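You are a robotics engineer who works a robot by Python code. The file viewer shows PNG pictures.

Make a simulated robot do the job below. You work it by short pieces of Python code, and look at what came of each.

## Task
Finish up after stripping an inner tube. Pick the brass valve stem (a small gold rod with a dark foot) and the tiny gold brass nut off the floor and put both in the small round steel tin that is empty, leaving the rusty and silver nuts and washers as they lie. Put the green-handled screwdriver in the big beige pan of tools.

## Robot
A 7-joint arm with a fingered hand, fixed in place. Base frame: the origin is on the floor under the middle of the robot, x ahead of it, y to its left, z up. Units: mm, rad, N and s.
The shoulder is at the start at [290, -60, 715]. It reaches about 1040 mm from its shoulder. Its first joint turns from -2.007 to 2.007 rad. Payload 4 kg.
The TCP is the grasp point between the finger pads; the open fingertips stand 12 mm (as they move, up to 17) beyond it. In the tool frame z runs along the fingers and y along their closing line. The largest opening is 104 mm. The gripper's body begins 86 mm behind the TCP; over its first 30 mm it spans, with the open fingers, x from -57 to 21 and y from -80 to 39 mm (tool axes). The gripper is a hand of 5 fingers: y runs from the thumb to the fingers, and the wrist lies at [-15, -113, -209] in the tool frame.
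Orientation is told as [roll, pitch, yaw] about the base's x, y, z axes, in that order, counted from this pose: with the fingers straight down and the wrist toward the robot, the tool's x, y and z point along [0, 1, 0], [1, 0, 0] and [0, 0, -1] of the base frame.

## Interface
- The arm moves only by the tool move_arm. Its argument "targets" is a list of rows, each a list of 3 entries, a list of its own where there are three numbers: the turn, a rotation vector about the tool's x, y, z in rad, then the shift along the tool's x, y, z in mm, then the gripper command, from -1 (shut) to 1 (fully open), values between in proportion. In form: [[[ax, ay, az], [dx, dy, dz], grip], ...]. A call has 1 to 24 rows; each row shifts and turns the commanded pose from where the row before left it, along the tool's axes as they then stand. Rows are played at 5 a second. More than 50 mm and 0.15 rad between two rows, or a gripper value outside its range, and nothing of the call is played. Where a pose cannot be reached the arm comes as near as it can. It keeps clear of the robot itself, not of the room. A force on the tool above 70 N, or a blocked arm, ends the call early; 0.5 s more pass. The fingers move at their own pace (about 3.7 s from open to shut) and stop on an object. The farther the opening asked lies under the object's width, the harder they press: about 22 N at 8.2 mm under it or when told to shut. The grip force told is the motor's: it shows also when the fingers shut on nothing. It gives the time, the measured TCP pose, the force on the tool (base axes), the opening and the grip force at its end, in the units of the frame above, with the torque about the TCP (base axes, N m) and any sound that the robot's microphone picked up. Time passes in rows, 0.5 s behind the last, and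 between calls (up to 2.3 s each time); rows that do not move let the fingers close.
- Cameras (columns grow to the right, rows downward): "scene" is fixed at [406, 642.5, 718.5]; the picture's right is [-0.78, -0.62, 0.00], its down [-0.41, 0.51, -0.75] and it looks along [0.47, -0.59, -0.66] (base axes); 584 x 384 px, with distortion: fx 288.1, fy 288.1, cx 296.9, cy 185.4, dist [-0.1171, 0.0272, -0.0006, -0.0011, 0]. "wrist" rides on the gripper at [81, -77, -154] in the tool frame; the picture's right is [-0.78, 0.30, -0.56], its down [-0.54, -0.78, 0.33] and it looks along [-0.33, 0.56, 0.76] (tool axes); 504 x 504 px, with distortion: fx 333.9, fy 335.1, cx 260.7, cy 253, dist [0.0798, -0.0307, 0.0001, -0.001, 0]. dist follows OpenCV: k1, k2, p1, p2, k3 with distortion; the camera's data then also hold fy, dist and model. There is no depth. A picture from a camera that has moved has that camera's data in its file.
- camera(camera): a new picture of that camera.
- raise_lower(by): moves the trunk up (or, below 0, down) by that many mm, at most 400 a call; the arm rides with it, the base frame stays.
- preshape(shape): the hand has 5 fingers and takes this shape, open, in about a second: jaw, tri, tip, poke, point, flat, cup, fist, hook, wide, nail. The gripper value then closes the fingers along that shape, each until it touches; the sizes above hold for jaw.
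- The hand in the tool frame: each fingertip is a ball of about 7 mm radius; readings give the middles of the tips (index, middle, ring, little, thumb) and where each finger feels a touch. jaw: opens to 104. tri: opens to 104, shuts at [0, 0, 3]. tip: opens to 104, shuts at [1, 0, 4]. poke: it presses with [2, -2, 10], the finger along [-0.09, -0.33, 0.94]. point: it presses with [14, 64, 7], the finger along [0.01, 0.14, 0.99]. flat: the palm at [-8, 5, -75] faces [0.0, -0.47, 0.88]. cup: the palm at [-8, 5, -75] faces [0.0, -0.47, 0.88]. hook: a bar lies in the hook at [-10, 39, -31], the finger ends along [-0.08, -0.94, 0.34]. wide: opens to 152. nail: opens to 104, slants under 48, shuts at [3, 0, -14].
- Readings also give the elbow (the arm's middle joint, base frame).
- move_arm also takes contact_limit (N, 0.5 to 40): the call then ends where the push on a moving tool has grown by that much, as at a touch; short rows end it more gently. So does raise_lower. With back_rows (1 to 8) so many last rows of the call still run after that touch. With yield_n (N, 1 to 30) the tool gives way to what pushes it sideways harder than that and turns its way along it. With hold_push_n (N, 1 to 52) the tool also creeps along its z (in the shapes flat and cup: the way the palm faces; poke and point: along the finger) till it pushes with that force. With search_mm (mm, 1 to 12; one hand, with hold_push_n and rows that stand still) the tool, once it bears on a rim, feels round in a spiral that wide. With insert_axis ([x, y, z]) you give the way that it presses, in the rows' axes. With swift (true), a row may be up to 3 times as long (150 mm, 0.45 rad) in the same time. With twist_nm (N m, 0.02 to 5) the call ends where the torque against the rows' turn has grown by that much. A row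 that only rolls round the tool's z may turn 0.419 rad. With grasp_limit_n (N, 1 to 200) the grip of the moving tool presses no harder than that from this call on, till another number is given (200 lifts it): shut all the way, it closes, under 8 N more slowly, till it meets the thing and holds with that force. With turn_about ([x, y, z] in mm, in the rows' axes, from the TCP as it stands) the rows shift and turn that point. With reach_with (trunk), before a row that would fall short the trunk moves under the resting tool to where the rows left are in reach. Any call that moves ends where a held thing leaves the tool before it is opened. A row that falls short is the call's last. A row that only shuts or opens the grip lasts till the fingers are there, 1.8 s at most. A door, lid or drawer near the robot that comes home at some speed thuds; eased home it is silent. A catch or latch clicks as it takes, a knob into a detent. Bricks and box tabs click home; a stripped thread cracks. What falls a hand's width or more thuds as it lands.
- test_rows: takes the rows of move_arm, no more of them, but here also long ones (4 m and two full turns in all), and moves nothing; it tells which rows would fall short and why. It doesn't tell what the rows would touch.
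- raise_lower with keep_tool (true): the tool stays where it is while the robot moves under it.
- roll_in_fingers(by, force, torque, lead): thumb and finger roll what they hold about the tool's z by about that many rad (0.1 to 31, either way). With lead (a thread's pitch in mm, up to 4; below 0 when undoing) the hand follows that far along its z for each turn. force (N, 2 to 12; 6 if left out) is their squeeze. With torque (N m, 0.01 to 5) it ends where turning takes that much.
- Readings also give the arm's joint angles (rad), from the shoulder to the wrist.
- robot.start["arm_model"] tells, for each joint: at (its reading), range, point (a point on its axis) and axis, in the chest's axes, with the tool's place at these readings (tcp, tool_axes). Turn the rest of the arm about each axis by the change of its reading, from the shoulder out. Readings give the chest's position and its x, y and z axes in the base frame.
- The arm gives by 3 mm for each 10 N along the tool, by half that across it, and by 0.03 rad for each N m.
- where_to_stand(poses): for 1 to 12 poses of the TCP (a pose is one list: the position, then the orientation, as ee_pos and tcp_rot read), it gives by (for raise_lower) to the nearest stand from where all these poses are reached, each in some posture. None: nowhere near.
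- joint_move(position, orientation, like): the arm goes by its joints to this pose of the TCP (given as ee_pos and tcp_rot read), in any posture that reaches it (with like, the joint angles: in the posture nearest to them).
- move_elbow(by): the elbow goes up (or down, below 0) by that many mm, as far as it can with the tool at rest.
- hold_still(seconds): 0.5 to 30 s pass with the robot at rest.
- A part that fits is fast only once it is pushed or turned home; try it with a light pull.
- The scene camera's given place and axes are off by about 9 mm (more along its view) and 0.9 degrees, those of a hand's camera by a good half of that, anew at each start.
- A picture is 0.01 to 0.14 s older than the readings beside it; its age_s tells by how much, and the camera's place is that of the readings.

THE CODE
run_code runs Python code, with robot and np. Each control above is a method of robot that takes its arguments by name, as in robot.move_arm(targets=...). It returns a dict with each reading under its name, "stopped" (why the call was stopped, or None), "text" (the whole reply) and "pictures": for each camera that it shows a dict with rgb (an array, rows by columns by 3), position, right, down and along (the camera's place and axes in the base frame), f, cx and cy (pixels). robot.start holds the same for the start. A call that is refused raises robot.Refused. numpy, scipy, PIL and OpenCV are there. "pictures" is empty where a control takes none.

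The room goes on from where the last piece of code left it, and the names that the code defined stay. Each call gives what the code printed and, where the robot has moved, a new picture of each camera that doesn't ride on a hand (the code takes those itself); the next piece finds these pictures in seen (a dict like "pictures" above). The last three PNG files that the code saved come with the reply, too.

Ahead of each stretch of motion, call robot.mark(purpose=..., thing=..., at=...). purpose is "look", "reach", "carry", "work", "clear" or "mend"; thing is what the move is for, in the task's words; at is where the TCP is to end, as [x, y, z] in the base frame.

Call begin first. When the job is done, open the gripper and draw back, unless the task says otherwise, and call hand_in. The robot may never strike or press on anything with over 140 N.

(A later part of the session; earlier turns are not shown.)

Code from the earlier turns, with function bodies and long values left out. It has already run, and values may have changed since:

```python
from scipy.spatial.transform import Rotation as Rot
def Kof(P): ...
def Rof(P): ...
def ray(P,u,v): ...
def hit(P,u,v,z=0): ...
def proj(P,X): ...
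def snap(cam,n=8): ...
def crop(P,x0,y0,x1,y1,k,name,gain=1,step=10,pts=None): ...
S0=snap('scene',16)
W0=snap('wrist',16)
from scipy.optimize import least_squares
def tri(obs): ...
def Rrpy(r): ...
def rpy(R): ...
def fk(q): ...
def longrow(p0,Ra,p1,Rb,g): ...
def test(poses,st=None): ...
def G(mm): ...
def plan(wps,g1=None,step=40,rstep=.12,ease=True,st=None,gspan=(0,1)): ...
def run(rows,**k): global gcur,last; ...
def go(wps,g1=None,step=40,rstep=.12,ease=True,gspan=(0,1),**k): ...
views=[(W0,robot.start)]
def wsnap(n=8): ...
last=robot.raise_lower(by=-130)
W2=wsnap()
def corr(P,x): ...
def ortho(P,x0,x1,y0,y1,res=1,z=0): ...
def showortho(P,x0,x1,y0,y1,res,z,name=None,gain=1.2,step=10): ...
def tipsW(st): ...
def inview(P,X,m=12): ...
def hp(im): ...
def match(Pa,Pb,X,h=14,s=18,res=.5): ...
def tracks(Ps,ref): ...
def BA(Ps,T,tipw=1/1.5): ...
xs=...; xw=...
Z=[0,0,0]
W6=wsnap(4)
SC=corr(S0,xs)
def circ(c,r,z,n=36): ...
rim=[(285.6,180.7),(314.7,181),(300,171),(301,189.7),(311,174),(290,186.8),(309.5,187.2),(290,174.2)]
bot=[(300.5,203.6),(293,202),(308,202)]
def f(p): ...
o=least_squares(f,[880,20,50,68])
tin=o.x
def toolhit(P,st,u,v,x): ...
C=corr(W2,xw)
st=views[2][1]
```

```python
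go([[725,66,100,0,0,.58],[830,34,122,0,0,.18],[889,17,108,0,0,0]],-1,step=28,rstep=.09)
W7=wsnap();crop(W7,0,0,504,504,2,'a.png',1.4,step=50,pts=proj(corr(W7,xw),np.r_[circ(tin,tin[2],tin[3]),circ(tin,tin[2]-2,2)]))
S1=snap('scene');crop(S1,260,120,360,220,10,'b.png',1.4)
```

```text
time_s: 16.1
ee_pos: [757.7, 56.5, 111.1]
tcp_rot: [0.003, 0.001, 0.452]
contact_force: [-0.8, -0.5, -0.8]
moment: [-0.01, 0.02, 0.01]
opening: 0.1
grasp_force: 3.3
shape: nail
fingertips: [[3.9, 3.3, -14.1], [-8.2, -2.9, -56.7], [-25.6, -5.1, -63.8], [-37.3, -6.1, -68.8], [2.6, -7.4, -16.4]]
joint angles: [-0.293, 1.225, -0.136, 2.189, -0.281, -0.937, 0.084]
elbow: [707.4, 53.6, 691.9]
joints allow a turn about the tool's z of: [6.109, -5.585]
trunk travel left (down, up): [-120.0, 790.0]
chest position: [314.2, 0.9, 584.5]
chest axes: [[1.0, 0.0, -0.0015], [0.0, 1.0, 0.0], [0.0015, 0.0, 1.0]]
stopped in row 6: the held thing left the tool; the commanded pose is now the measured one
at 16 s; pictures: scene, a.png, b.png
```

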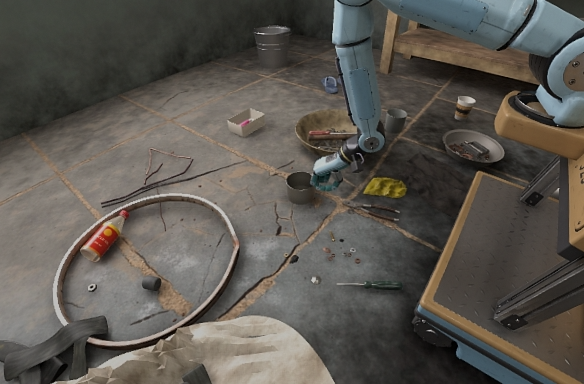

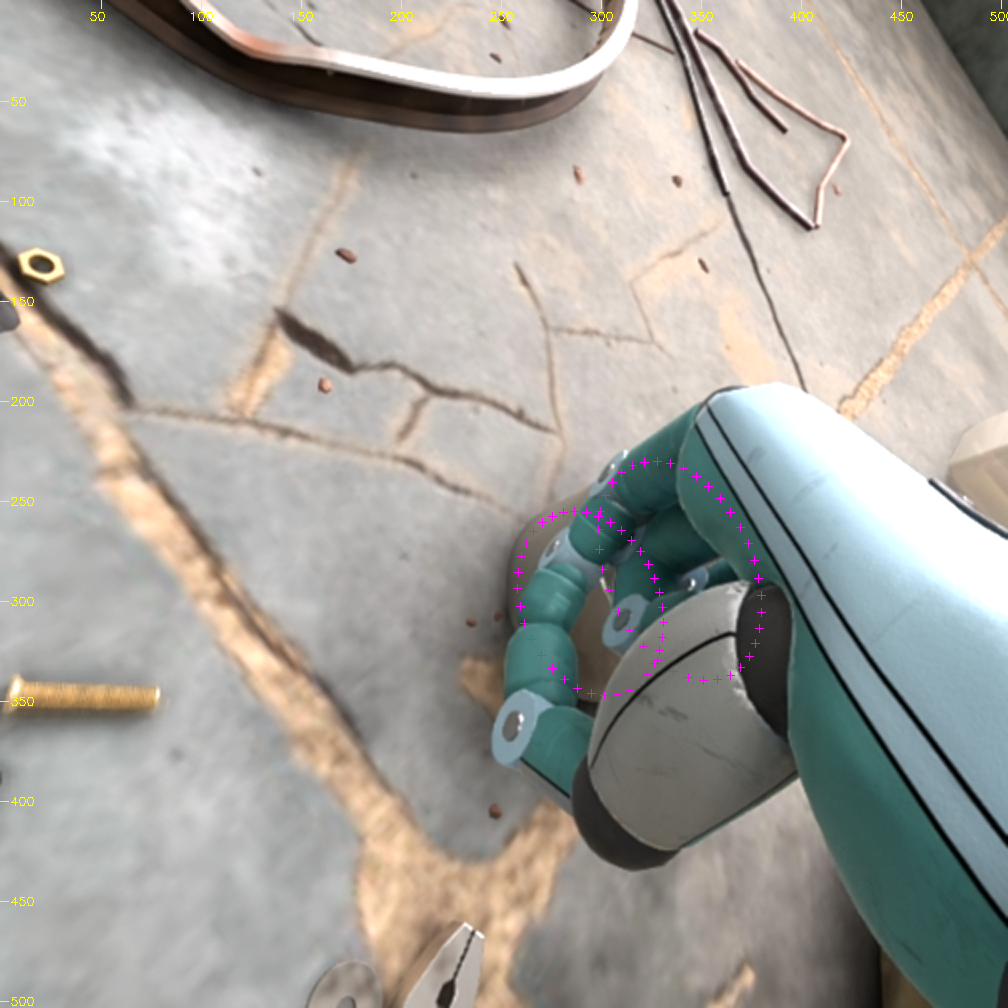

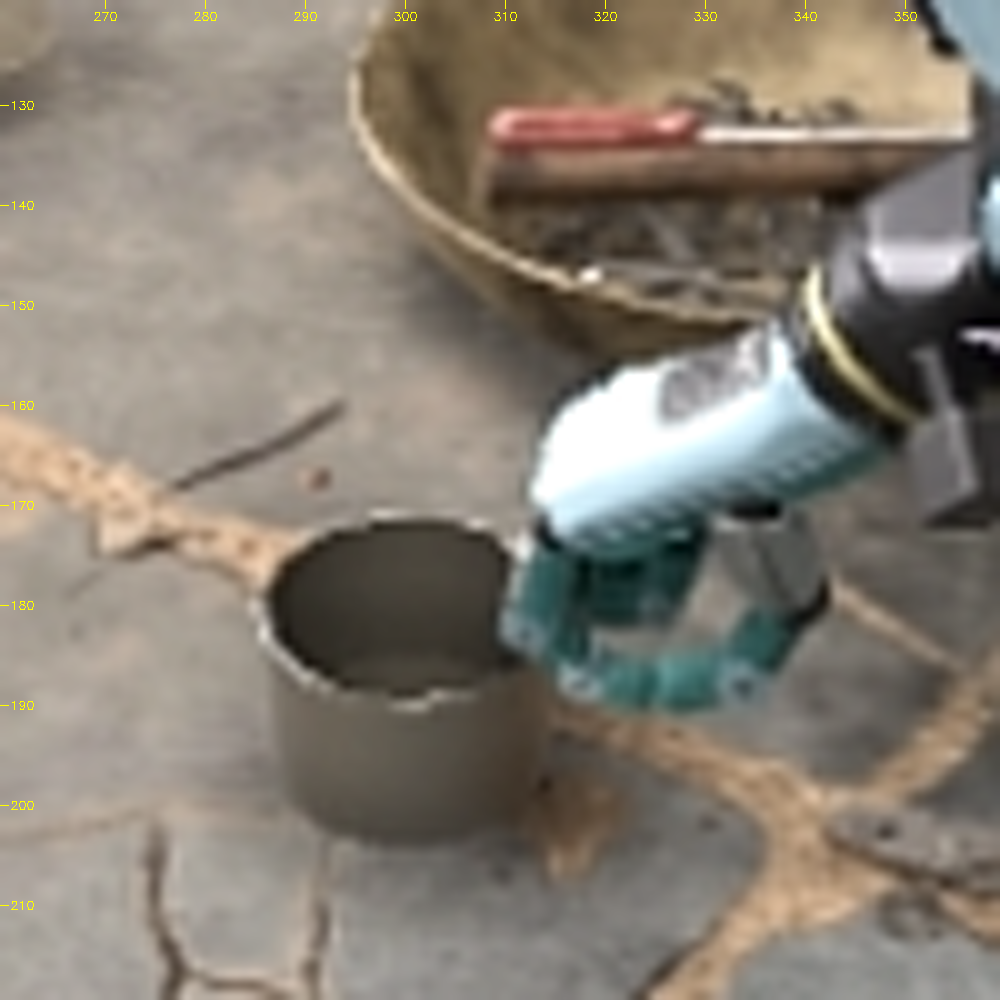

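```python
W7=wsnap();C=corr(W7,xw)
showortho(C,640,740,65,165,.11,4.5,'a.png',step=5,gain=1)
crop(S1,275,215,375,295,12,'b.png',1.4)
showortho(C,730,780,235,285,.06,3,'c.png',step=5,gain=1);
```

```text
at 16 s; pictures: a.png, b.png, c.png
```

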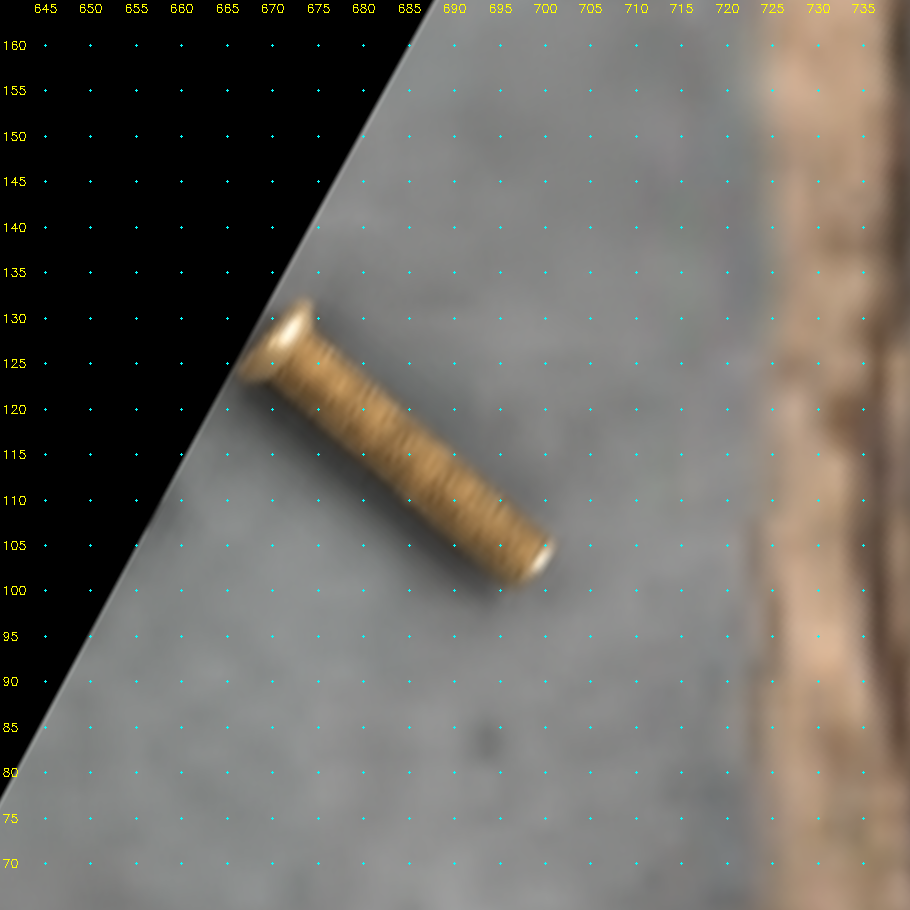

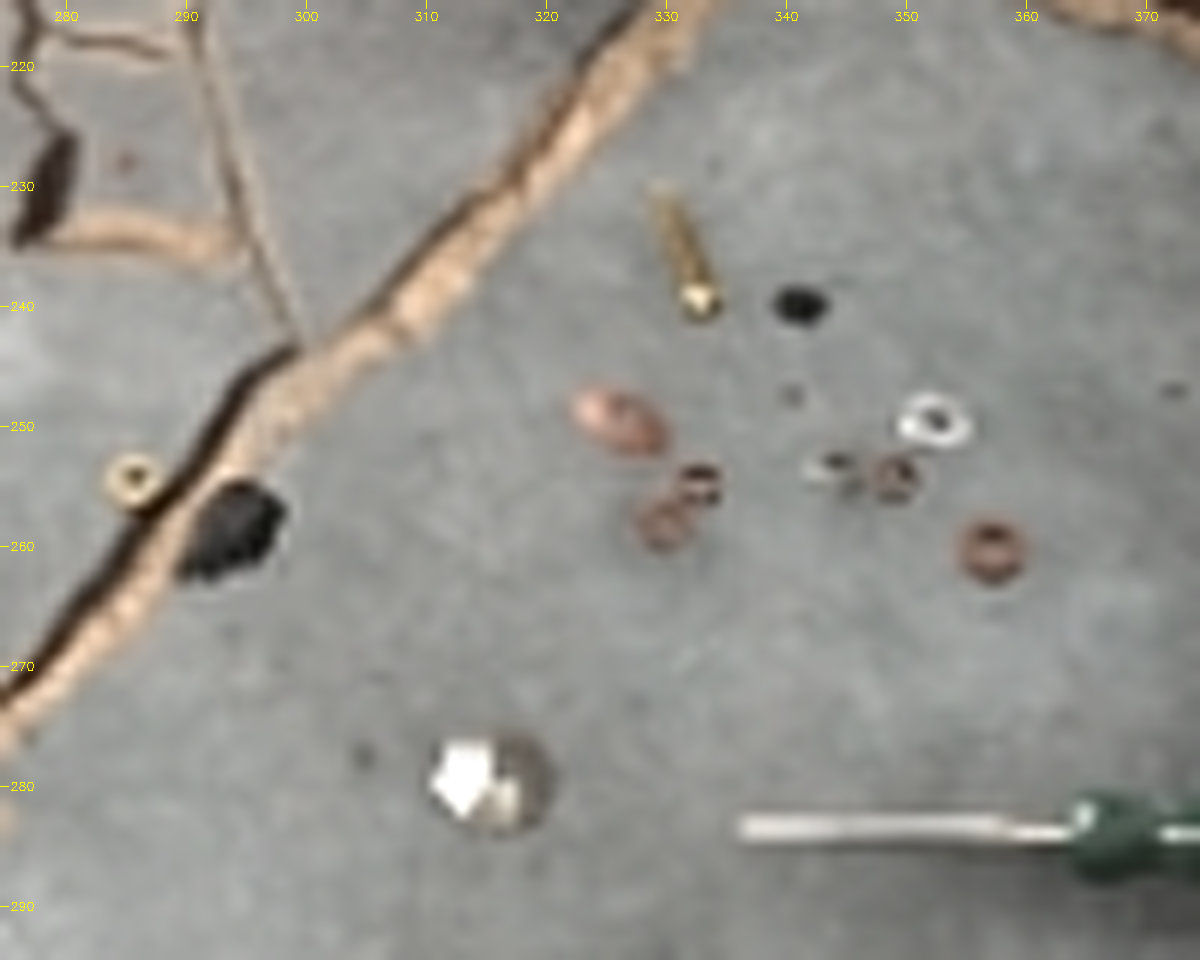

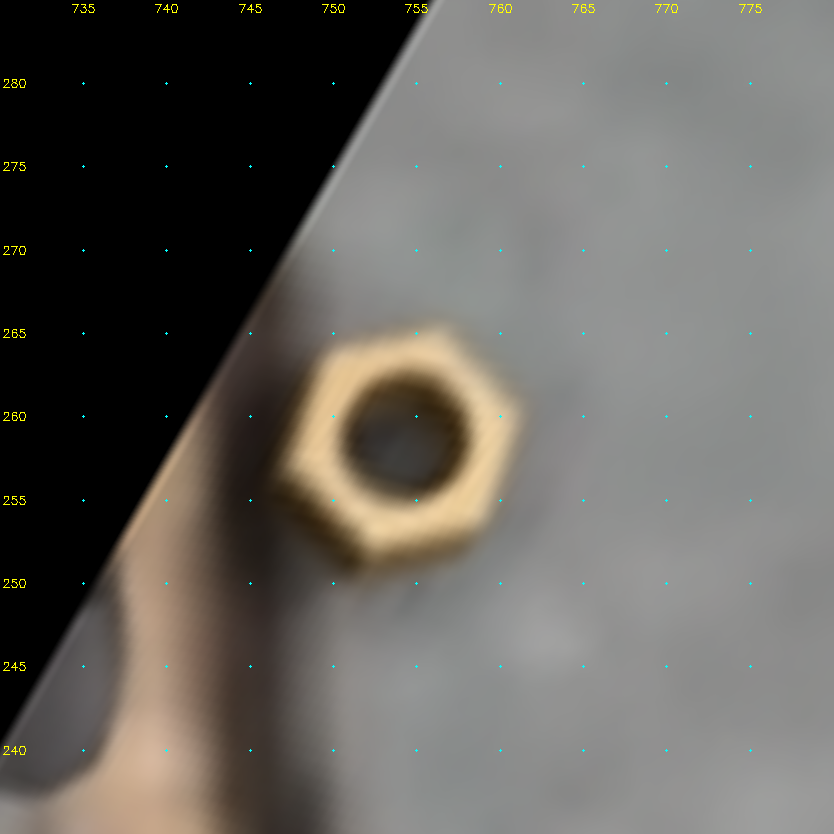

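```python
robot.mark(purpose='mend',thing='brass valve stem',at=[685,115,-8])
go([[695,107,55,0,-.02,.8],[685.3,114.6,4,0,-.03,.87]],G(18),step=28,rstep=.1,gspan=(0,.6))
last=robot.hold_still(seconds=.5) if False else last
W8=wsnap();C=corr(W8,xw)
def tipsC(P,st):
    # tips in the frame that this picture's camera pose belongs to
    Rt=Rof(P)@Rct.T; pt=P['position']-Rt@pct
    return pt+np.array(st['fingertips'])@Rt.T,pt,rpy(Rt)
Rs=[Rrpy(s['tcp_rot']).T@Rof(P) for P,s in views];ps=[Rrpy(s['tcp_rot']).T@(P['position']-s['ee_pos']) for P,s in views]
print(np.array(ps));Rct=Rot.from_matrix(Rs).mean().as_matrix();pct=np.median(ps,0)
t,pt,r=tipsC(W8,last);print(t[[0,4]],t[[0,4]].mean(0),pt,r)
crop(W8,200,230,340,400,6,'a.png',1.3,pts=proj(C,[t[0],t[4],[*t[[0,4]].mean(0)[:2],4.7]]))
showortho(C,650,720,80,150,.08,4.5,'b.png',step=5);
```

```text
time_s: 18.4
ee_pos: [685.3, 113.9, 4.0]
tcp_rot: [-0.006, -0.028, 0.871]
contact_force: [0.2, -0.9, -0.2]
moment: [0.01, 0.0, 0.02]
opening: 18.4
grasp_force: 0.0
shape: nail
fingertips: [[2.6, 15.6, -13.8], [-8.1, -4.9, -47.0], [-24.4, -7.8, -55.4], [-36.8, -7.8, -62.2], [2.9, -16.4, -14.8]]
joint angles: [-0.394, 1.515, -0.124, 2.042, -0.442, -1.101, -0.103]
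elbow: [708.6, 96.3, 569.2]
joints allow a turn about the tool's z of: [6.283, -5.411]
trunk travel left (down, up): [-120.0, 790.0]
chest position: [314.2, 1.0, 584.1]
chest axes: [[1.0, 0.0, -0.0014], [0.0, 1.0, -0.0001], [0.0014, 0.0001, 1.0]]
[[  82.723  -77.329 -153.977]
 [  81.834  -76.236 -153.648]
 [  81.702  -74.697 -154.557]
 [  81.942  -76.802 -153.241]
 [  81.722  -78.439 -153.988]
 [  82.417  -78.04  -153.82 ]
 [  81.183  -75.233 -153.502]
 [  81.333  -76.278 -154.28 ]
 [  81.333  -76.278 -154.28 ]
 [  82.04   -75.118 -154.258]]
[[693.452 128.671  18.462]
 [672.573 104.402  18.501]] [683.013 116.537  18.481] [685.679 115.371   4.208] [-0.003 -0.03   0.87 ]
at 18 s; pictures: scene, a.png, b.png
```

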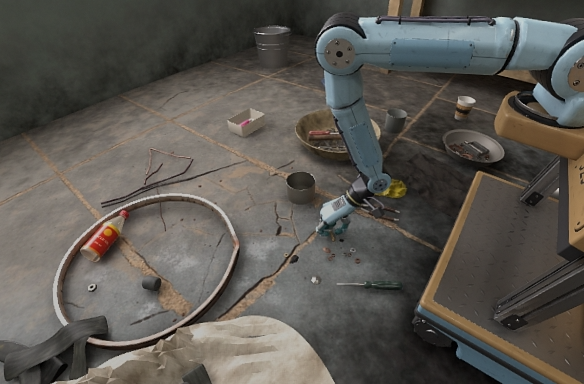

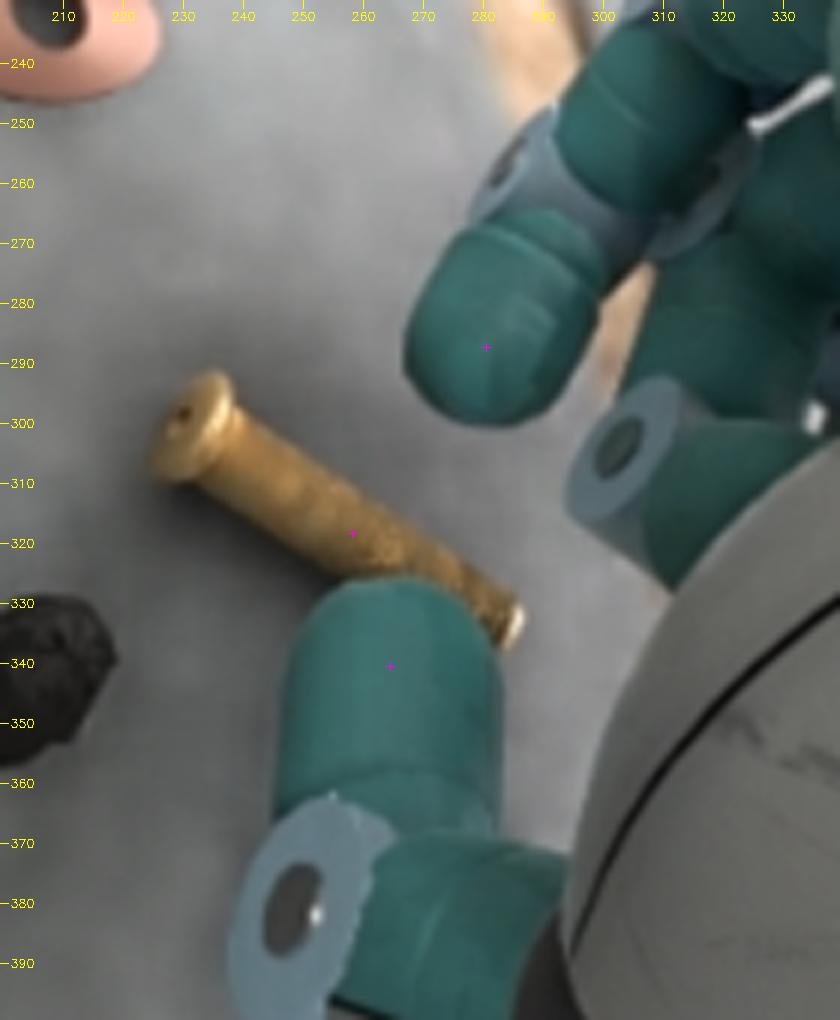

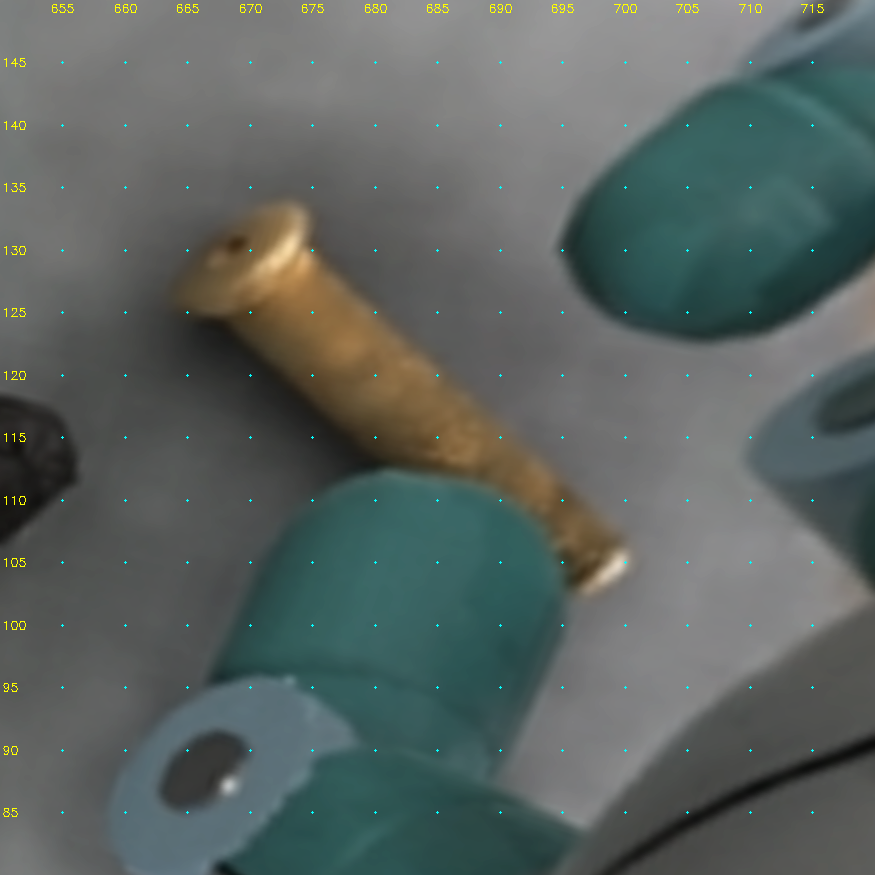

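```python
g=G(18)
run([[Z,[.5,0,2.5],g]]*2+[[Z,Z,g]]*7,hold_push_n=4)
W9=wsnap(4);crop(W9,200,230,340,400,6,'a.png',1.3)
```

```text
time_s: 20.4
ee_pos: [686.5, 115.8, -7.4]
tcp_rot: [-0.004, -0.028, 0.87]
contact_force: [-0.3, -1.2, 5.0]
mean force: [-0.24, -0.12, 2.1]
moment: [0.01, 0.01, -0.02]
opening: 17.8
grasp_force: 0.1
shape: nail
fingertips: [[2.6, 15.6, -13.8], [-8.1, -4.9, -47.0], [-24.4, -7.8, -55.4], [-36.8, -7.8, -62.2], [2.9, -16.4, -14.8]]
touch: [[6.6, 12.2, -7.2], -, -, -, [2.4, -16.9, -8.5]]
joint angles: [-0.393, 1.539, -0.12, 2.014, -0.436, -1.098, -0.105]
elbow: [711.4, 96.8, 556.6]
joints allow a turn about the tool's z of: [6.283, -5.411]
trunk travel left (down, up): [-120.0, 790.0]
chest position: [314.1, 1.0, 584.1]
chest axes: [[1.0, 0.0, -0.0013], [0.0, 1.0, -0.0001], [0.0013, 0.0001, 1.0]]
at 20 s; pictures: scene, a.png
```

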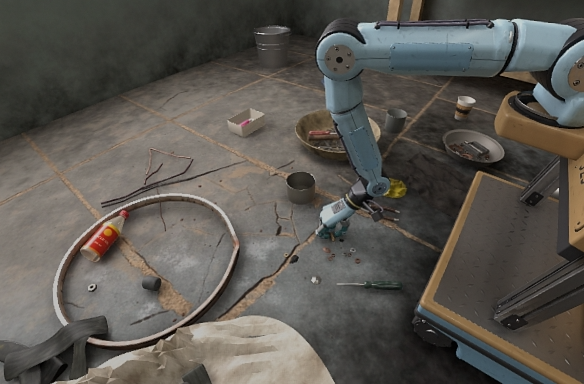

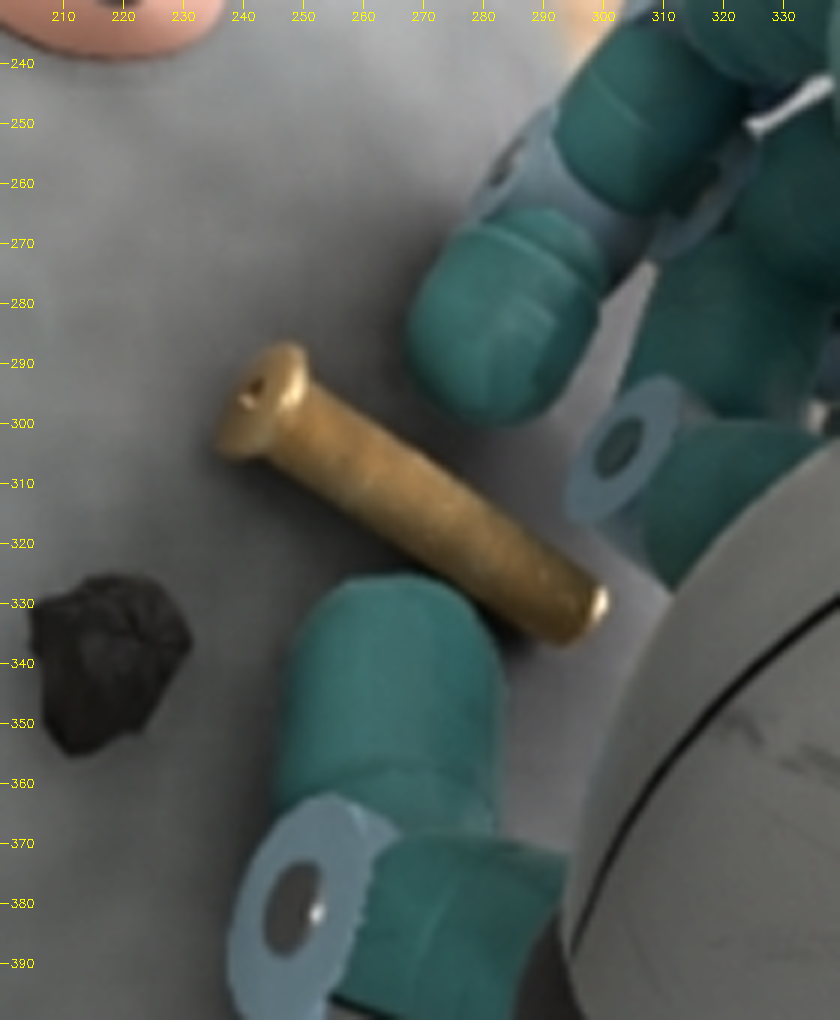

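```python
run([[Z,Z,-1]]*2,grasp_limit_n=4,hold_push_n=5)
W10=wsnap(4);crop(W10,200,230,340,400,6,'a.png',1.3)
```

```text
time_s: 22.2
ee_pos: [687.0, 116.3, -7.6]
tcp_rot: [-0.004, -0.033, 0.868]
contact_force: [0.5, 1.5, 2.9]
mean force: [0.81, 0.82, 4.43]
moment: [0.03, 0.0, -0.01]
opening: 3.6
grasp_force: 3.9
shape: nail
fingertips: [[3.5, 7.0, -13.5], [-8.4, -4.3, -53.0], [-24.7, -7.2, -61.5], [-37.1, -6.5, -66.9], [2.3, -10.6, -14.8]]
touch: [[5.5, 5.5, -10.4], -, -, -, [3.0, -6.0, -12.8]]
joint angles: [-0.393, 1.541, -0.119, 2.014, -0.436, -1.1, -0.105]
elbow: [711.4, 96.8, 556.6]
joints allow a turn about the tool's z of: [6.283, -5.411]
trunk travel left (down, up): [-120.0, 790.0]
chest position: [314.2, 1.0, 584.1]
chest axes: [[1.0, 0.0, -0.0013], [0.0, 1.0, -0.0001], [0.0013, 0.0001, 1.0]]
at 22 s; pictures: scene, a.png
```

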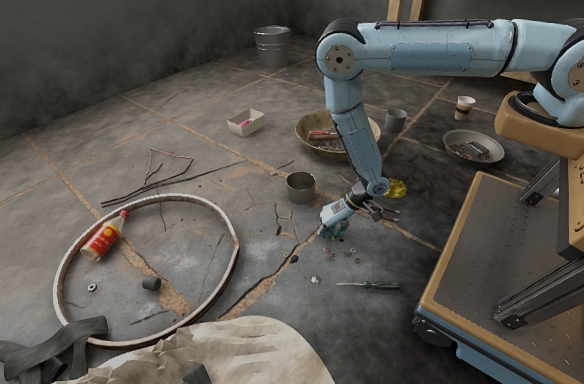

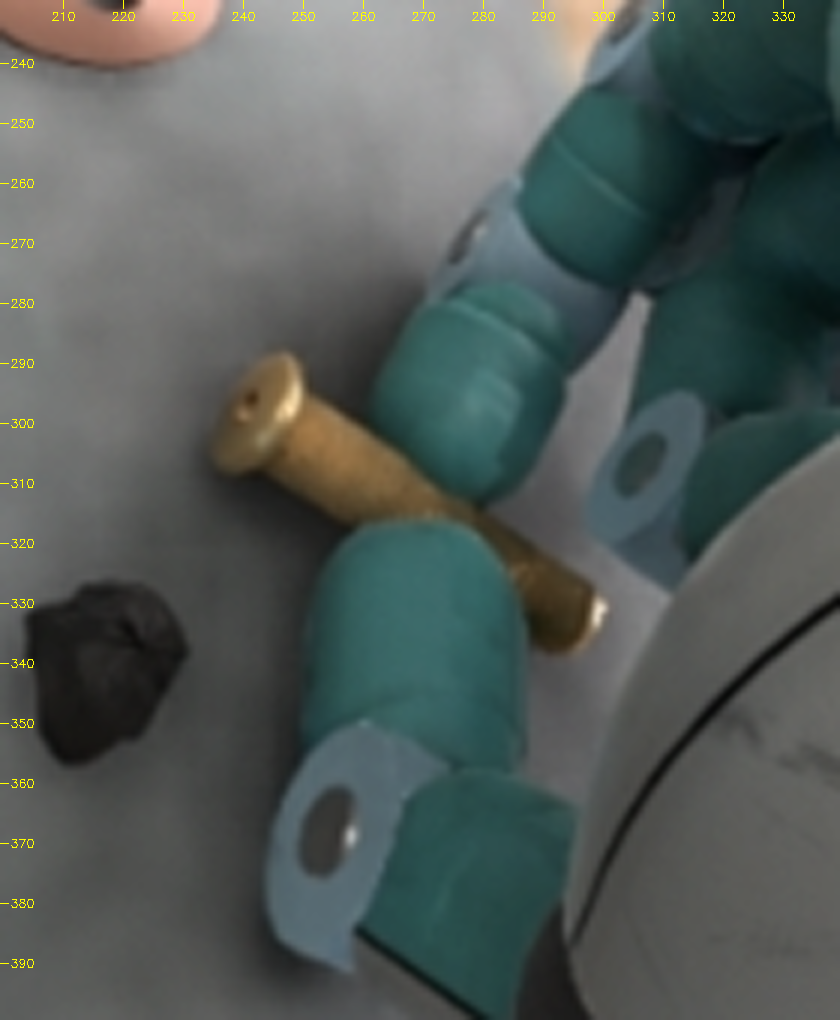

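```python
run([[[-.02,0,0],Z,-1]]*2+[[Z,Z,-1]]*3,grasp_limit_n=2.5,hold_push_n=9,turn_about=[3,5,-8])
W11=wsnap(4);crop(W11,200,230,340,400,6,'a.png',1.3)
```

```text
time_s: 23.4
ee_pos: [687.1, 116.7, -7.6]
tcp_rot: [-0.001, -0.071, 0.868]
contact_force: [0.1, 1.6, 7.8]
mean force: [-0.37, 0.42, 8.6]
moment: [0.01, 0.03, -0.02]
opening: 3.9
grasp_force: 2.5
shape: nail
fingertips: [[3.5, 7.0, -13.5], [-8.4, -4.3, -53.0], [-24.7, -5.7, -60.1], [-36.0, -6.7, -66.4], [2.5, -10.2, -16.5]]
touch: [[6.4, 3.1, -10.0], -, -, -, [1.8, -8.8, -10.0]]
joint angles: [-0.377, 1.559, -0.117, 2.012, -0.447, -1.152, -0.115]
elbow: [706.0, 92.7, 552.4]
joints allow a turn about the tool's z of: [6.283, -5.411]
trunk travel left (down, up): [-120.0, 790.0]
chest position: [314.1, 0.9, 584.2]
chest axes: [[1.0, 0.0, -0.0012], [0.0, 1.0, -0.0001], [0.0012, 0.0001, 1.0]]
at 23 s; pictures: scene, a.png
```

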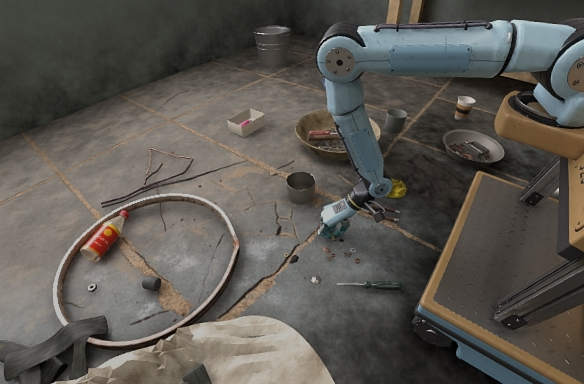

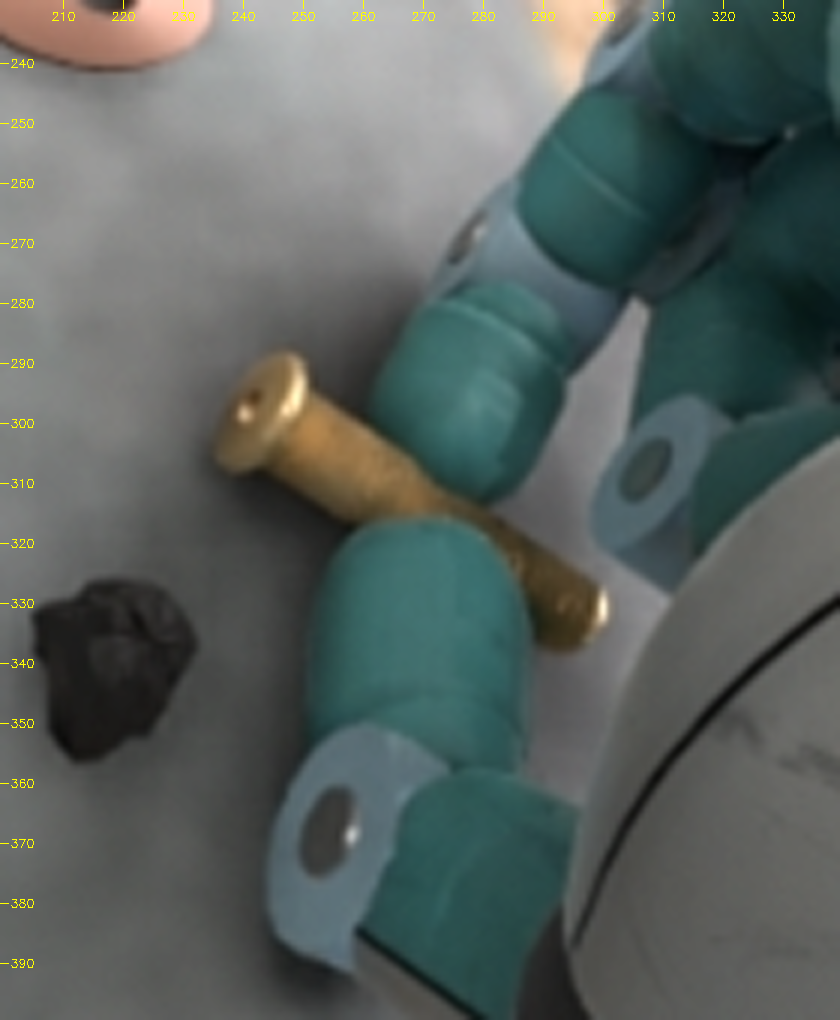

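```python
robot.mark(purpose='carry',thing='brass valve stem',at=[888,16,42])
up=(Rrpy(last['tcp_rot']).T@np.array([0,0,8.])).tolist()
run([[Z,up,-1]]*3)
W12=wsnap(2);crop(W12,200,230,340,400,6,'a.png',1.3)
```

```text
time_s: 24.5
ee_pos: [685.1, 114.9, 13.9]
tcp_rot: [-0.003, -0.071, 0.868]
contact_force: [0.0, -0.4, -0.3]
moment: [-0.03, -0.02, 0.0]
opening: 1.0
grasp_force: 2.6
shape: nail
fingertips: [[4.1, 5.6, -13.4], [-9.3, -4.4, -53.4], [-24.7, -5.7, -60.1], [-36.0, -6.7, -66.4], [3.0, -10.4, -14.8]]
touch: [[2.1, 1.4, -10.1], -, -, -, [1.5, -5.8, -10.6]]
joint angles: [-0.377, 1.51, -0.12, 2.066, -0.45, -1.155, -0.12]
elbow: [711.6, 91.9, 574.1]
joints allow a turn about the tool's z of: [6.283, -5.411]
trunk travel left (down, up): [-120.0, 790.0]
chest position: [314.2, 1.0, 584.1]
chest axes: [[1.0, 0.0, -0.0014], [0.0, 1.0, -0.0001], [0.0014, 0.0001, 1.0]]
at 25 s; pictures: scene, a.png
```

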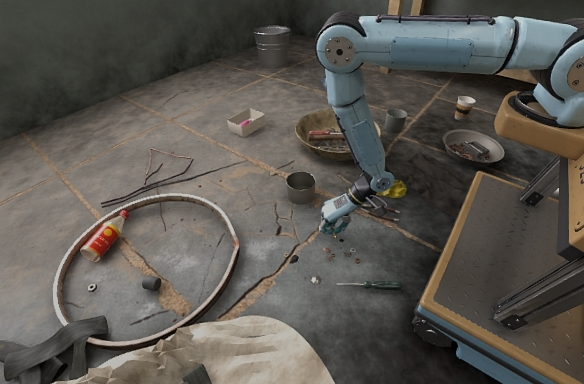

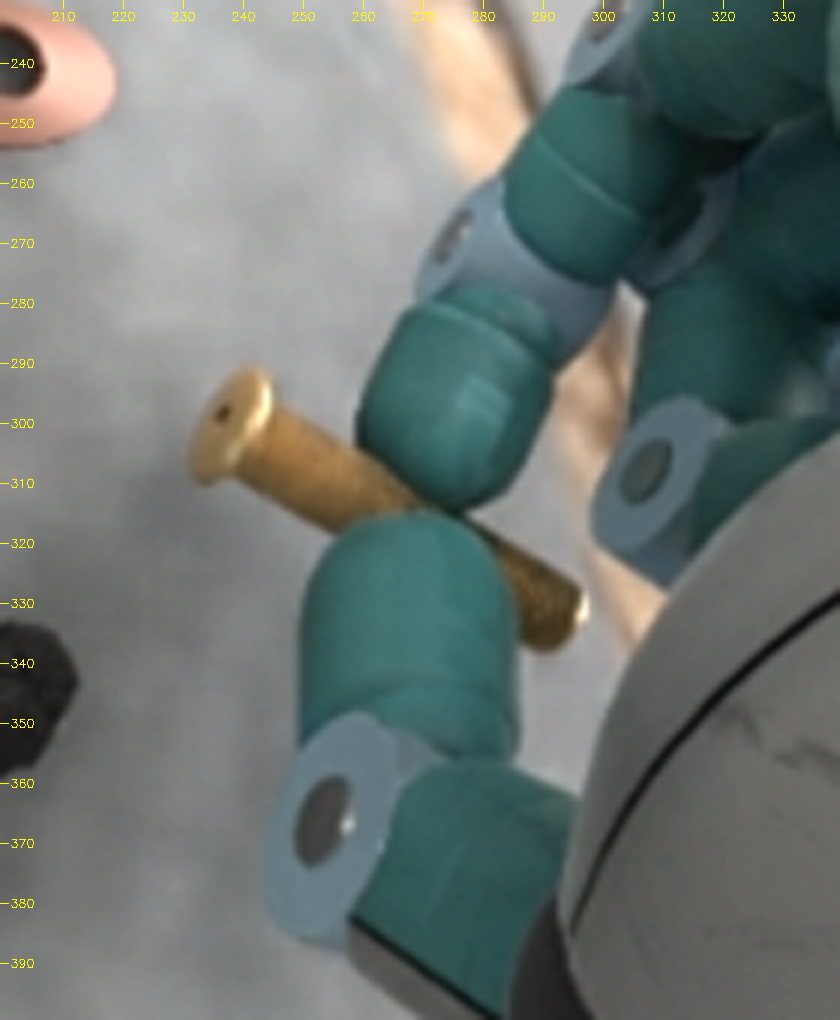

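```python
W13=snap('wrist',4);crop(W13,200,230,340,400,6,'a.png',1.3)
print(np.abs(W13['rgb'][285:340,228:300].astype(float)-W12['rgb'][285:340,228:300]).mean())
robot.mark(purpose='mend',thing='brass valve stem',at=[685,115,-3])
dn=(Rrpy(last['tcp_rot']).T@np.array([0,0,-5.5])).tolist()
run([[Z,dn,-1]]*3)
W14=wsnap(4);crop(W14,200,230,340,400,6,'b.png',1.3)
```

```text
0.5167508417508417
time_s: 25.5
ee_pos: [685.7, 114.9, -3.5]
tcp_rot: [-0.003, -0.071, 0.869]
contact_force: [0.5, 0.2, -0.2]
moment: [0.04, -0.02, -0.01]
opening: 0.7
grasp_force: 2.4
shape: nail
fingertips: [[4.1, 5.6, -13.4], [-9.3, -4.4, -53.4], [-24.7, -5.7, -60.1], [-36.0, -6.7, -66.4], [3.0, -10.4, -14.8]]
touch: [[2.6, 1.5, -10.6], -, -, -, [0.9, -5.3, -10.2]]
joint angles: [-0.374, 1.548, -0.117, 2.025, -0.449, -1.152, -0.12]
elbow: [708.8, 90.5, 556.4]
joints allow a turn about the tool's z of: [6.283, -5.411]
trunk travel left (down, up): [-120.0, 790.0]
chest position: [314.2, 1.0, 584.1]
chest axes: [[1.0, 0.0, -0.0014], [0.0, 1.0, -0.0001], [0.0014, 0.0001, 1.0]]
at 26 s; pictures: scene, a.png, b.png
```

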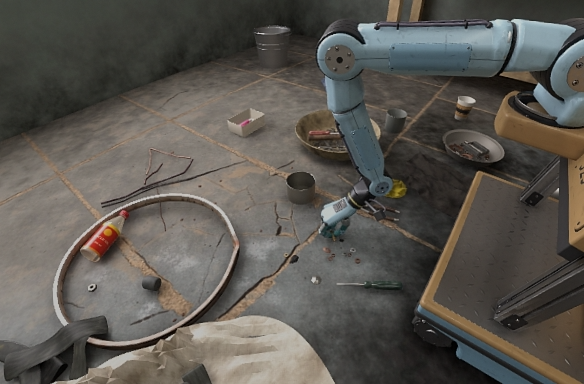

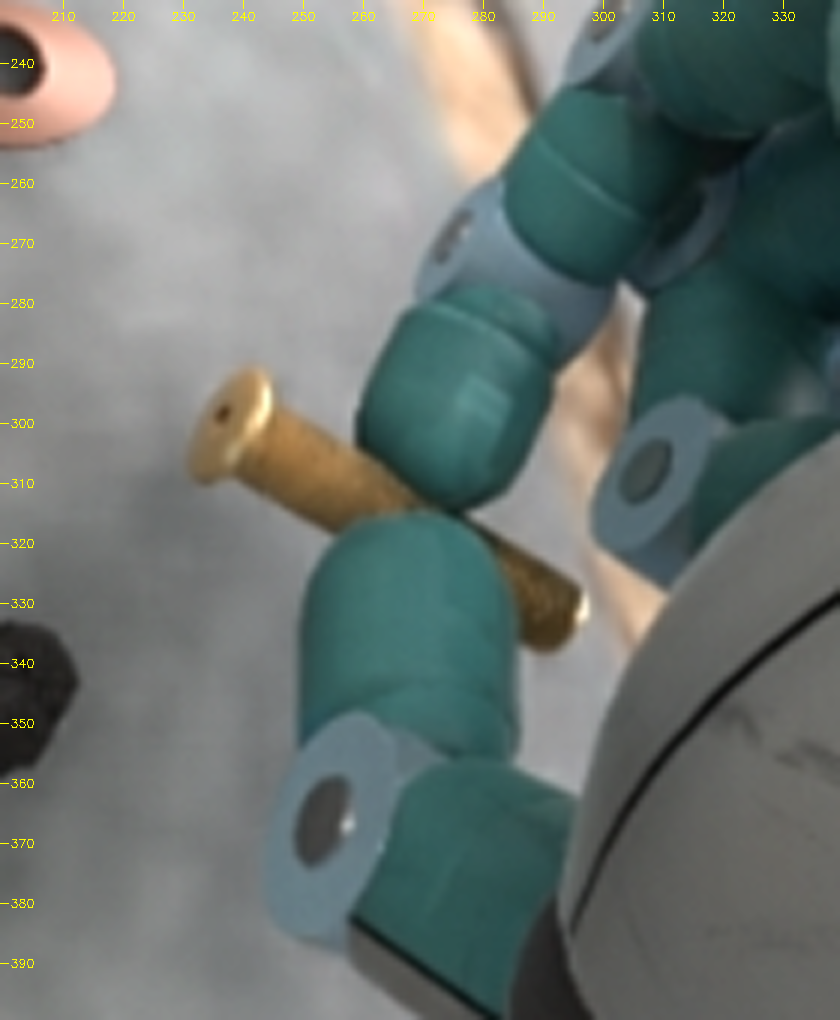

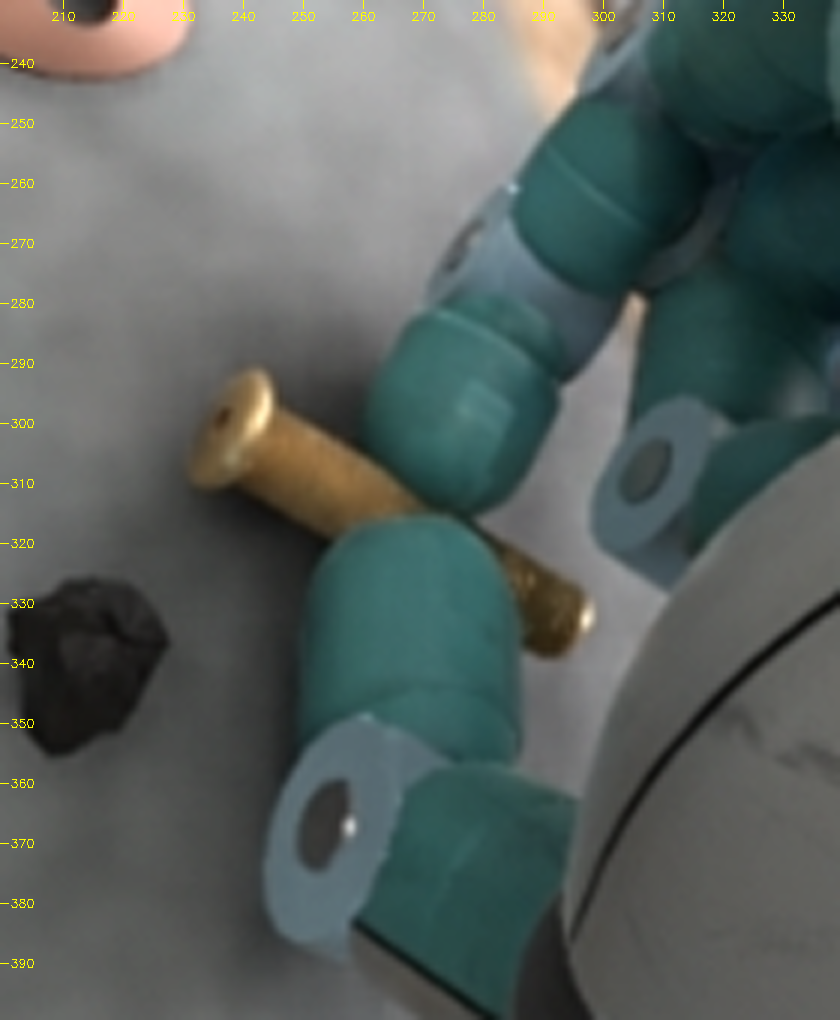

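```python
run([[Z,[0,0,1],G(8)],[Z,Z,G(14)]])
go([[684.5,115,9,0,-.04,.55],[682.5,114.3,10,0,0,-.70]],G(46),rstep=.135,gspan=(0,.6))
W15=wsnap();C=corr(W15,xw)
t,pt,r=tipsC(W15,last);print(t[[0,4]],t[[0,4]].mean(0),pt,r)
crop(W15,190,220,350,420,5,'a.png',1.3,pts=proj(C,[t[0],t[4],[*t[0,:2],6],[*t[4,:2],6]]))
showortho(C,650,720,80,150,.08,4.5,'b.png',step=5);
```

```text
time_s: 27.5
ee_pos: [685.0, 114.8, -4.5]
tcp_rot: [-0.003, -0.071, 0.869]
contact_force: [0.3, 0.6, 0.0]
moment: [-0.01, 0.01, 0.01]
opening: 14.2
grasp_force: 0.1
shape: nail
fingertips: [[2.9, 15.0, -13.4], [-8.6, -3.6, -48.4], [-25.0, -7.0, -56.4], [-35.7, -8.4, -61.4], [3.3, -15.3, -14.9]]
joint angles: [-0.374, 1.55, -0.117, 2.023, -0.449, -1.152, -0.12]
elbow: [709.0, 90.4, 554.7]
joints allow a turn about the tool's z of: [6.283, -5.411]
trunk travel left (down, up): [-120.0, 790.0]
chest position: [314.2, 1.0, 584.1]
chest axes: [[1.0, 0.0, -0.0014], [0.0, 1.0, -0.0001], [0.0014, 0.0001, 1.0]]
time_s: 30.7
ee_pos: [682.3, 115.1, 10.3]
tcp_rot: [-0.001, 0.004, -0.699]
contact_force: [-0.3, 0.2, -0.9]
moment: [-0.02, 0.01, -0.02]
opening: 45.4
grasp_force: 0.2
shape: nail
fingertips: [[0.3, 30.0, -13.9], [-9.2, -4.0, -46.9], [-25.0, -7.0, -56.4], [-35.7, -8.4, -61.4], [1.1, -29.9, -15.0]]
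joint angles: [-0.319, 1.529, 0.353, 1.963, 1.002, -1.122, 0.14]
elbow: [714.7, 86.8, 564.9]
joints allow a turn about the tool's z of: [4.712, -6.283]
trunk travel left (down, up): [-120.0, 790.0]
chest position: [314.2, 1.0, 584.1]
chest axes: [[1.0, 0.0, -0.0014], [0.0, 1.0, -0.0002], [0.0014, 0.0002, 1.0]]
[[705.409  96.701  22.757]
 [659.978 135.739  23.997]] [682.693 116.22   23.377] [682.17  115.724   8.927] [-0.001  0.002 -0.696]
at 31 s; pictures: scene, a.png, b.png
```

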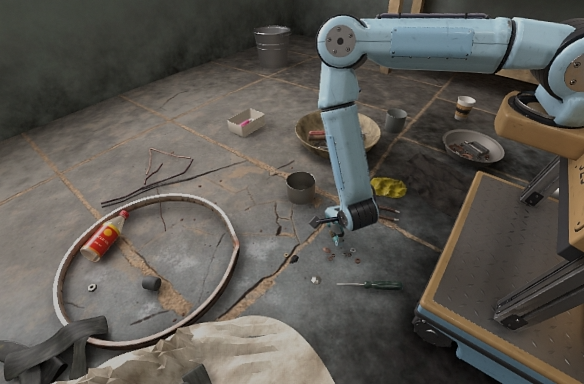

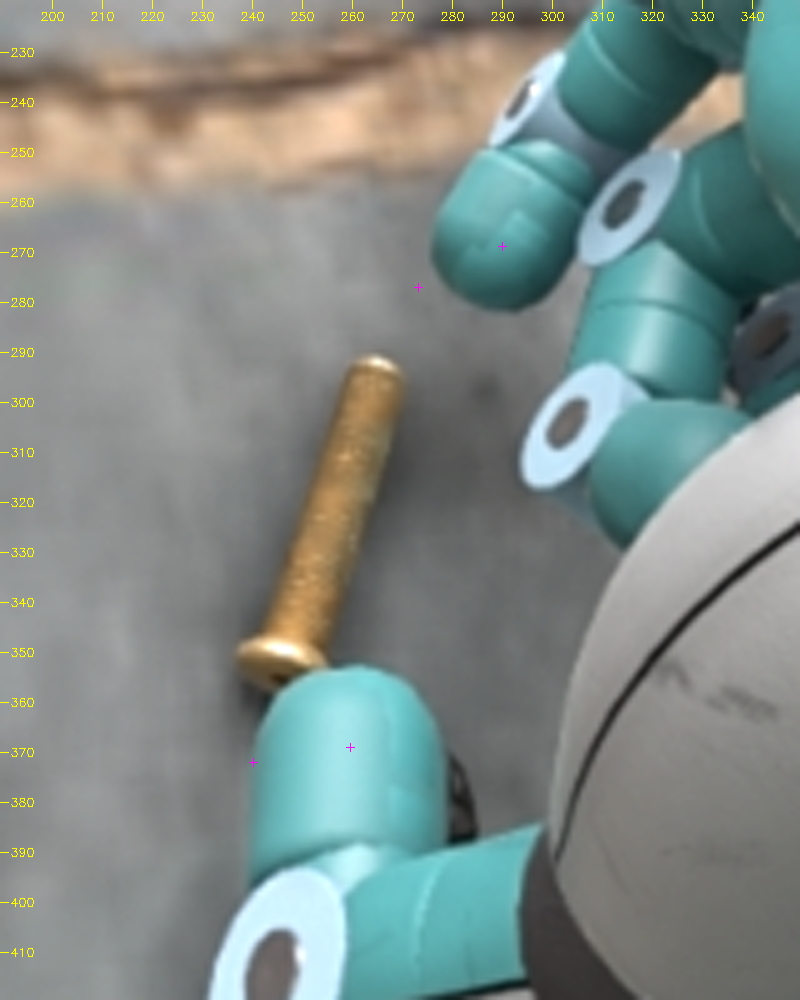

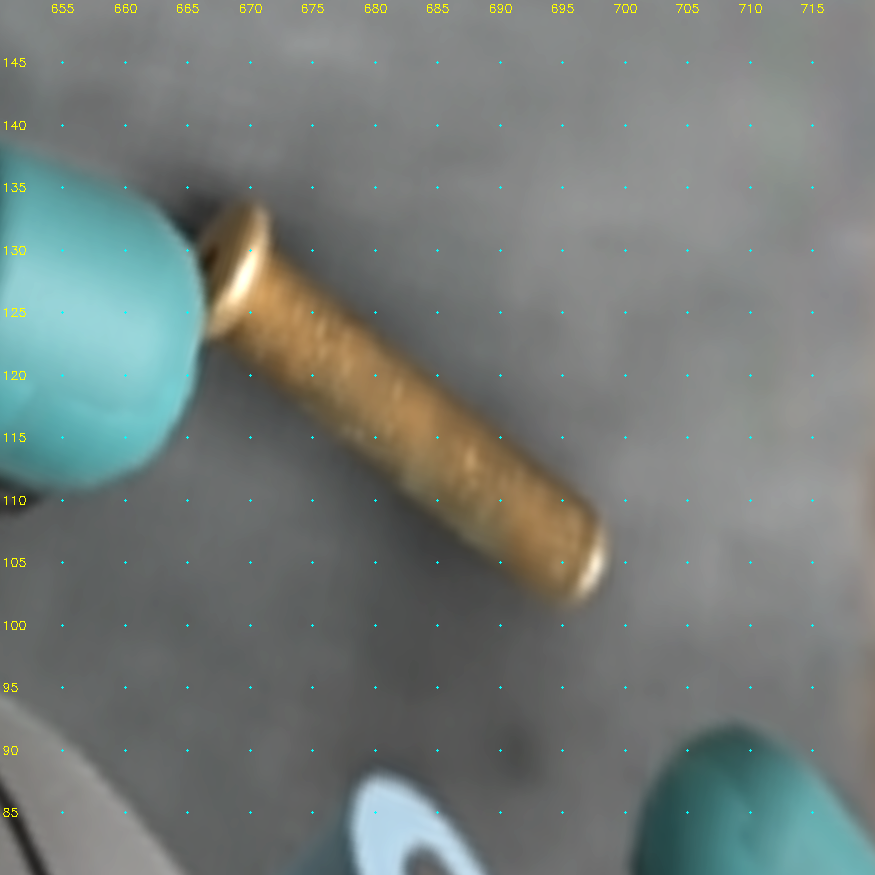

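```python
g=G(46)
run([[Z,[0,-1.5,4],g],[Z,[0,0,4],g]]+[[Z,Z,g]]*6,hold_push_n=3)
W16=wsnap(4);C=corr(W16,xw)
t,pt,r=tipsC(W16,last);print(t[[0,4]],t[[0,4]].mean(0),pt,r)
crop(W16,210,240,330,400,6,'a.png',1.3,pts=proj(C,[t[0],t[4],[*t[0,:2],3.5],[*t[4,:2],6]]))
showortho(C,650,720,80,150,.08,3.8,'b.png',step=5);
```

```text
time_s: 32.7
ee_pos: [683.0, 115.3, -5.2]
tcp_rot: [-0.002, 0.004, -0.695]
contact_force: [0.0, 0.0, -1.3]
mean force: [0.01, 0.2, -0.07]
moment: [0.03, 0.0, 0.0]
opening: 45.4
grasp_force: 0.0
shape: nail
fingertips: [[0.3, 30.0, -13.9], [-9.2, -4.0, -46.9], [-25.0, -7.0, -56.4], [-35.7, -8.4, -61.4], [1.1, -29.9, -15.0]]
joint angles: [-0.326, 1.562, 0.346, 1.929, 0.997, -1.117, 0.14]
elbow: [711.2, 87.3, 554.5]
joints allow a turn about the tool's z of: [4.712, -6.283]
trunk travel left (down, up): [-120.0, 790.0]
chest position: [314.2, 1.0, 584.1]
chest axes: [[1.0, 0.0, -0.0014], [0.0, 1.0, -0.0002], [0.0014, 0.0002, 1.0]]
[[704.502  97.744   8.905]
 [659.061 136.773  10.107]] [681.781 117.259   9.506] [681.244 116.734  -4.942] [-0.003  0.002 -0.696]
at 33 s; pictures: scene, a.png, b.png
```

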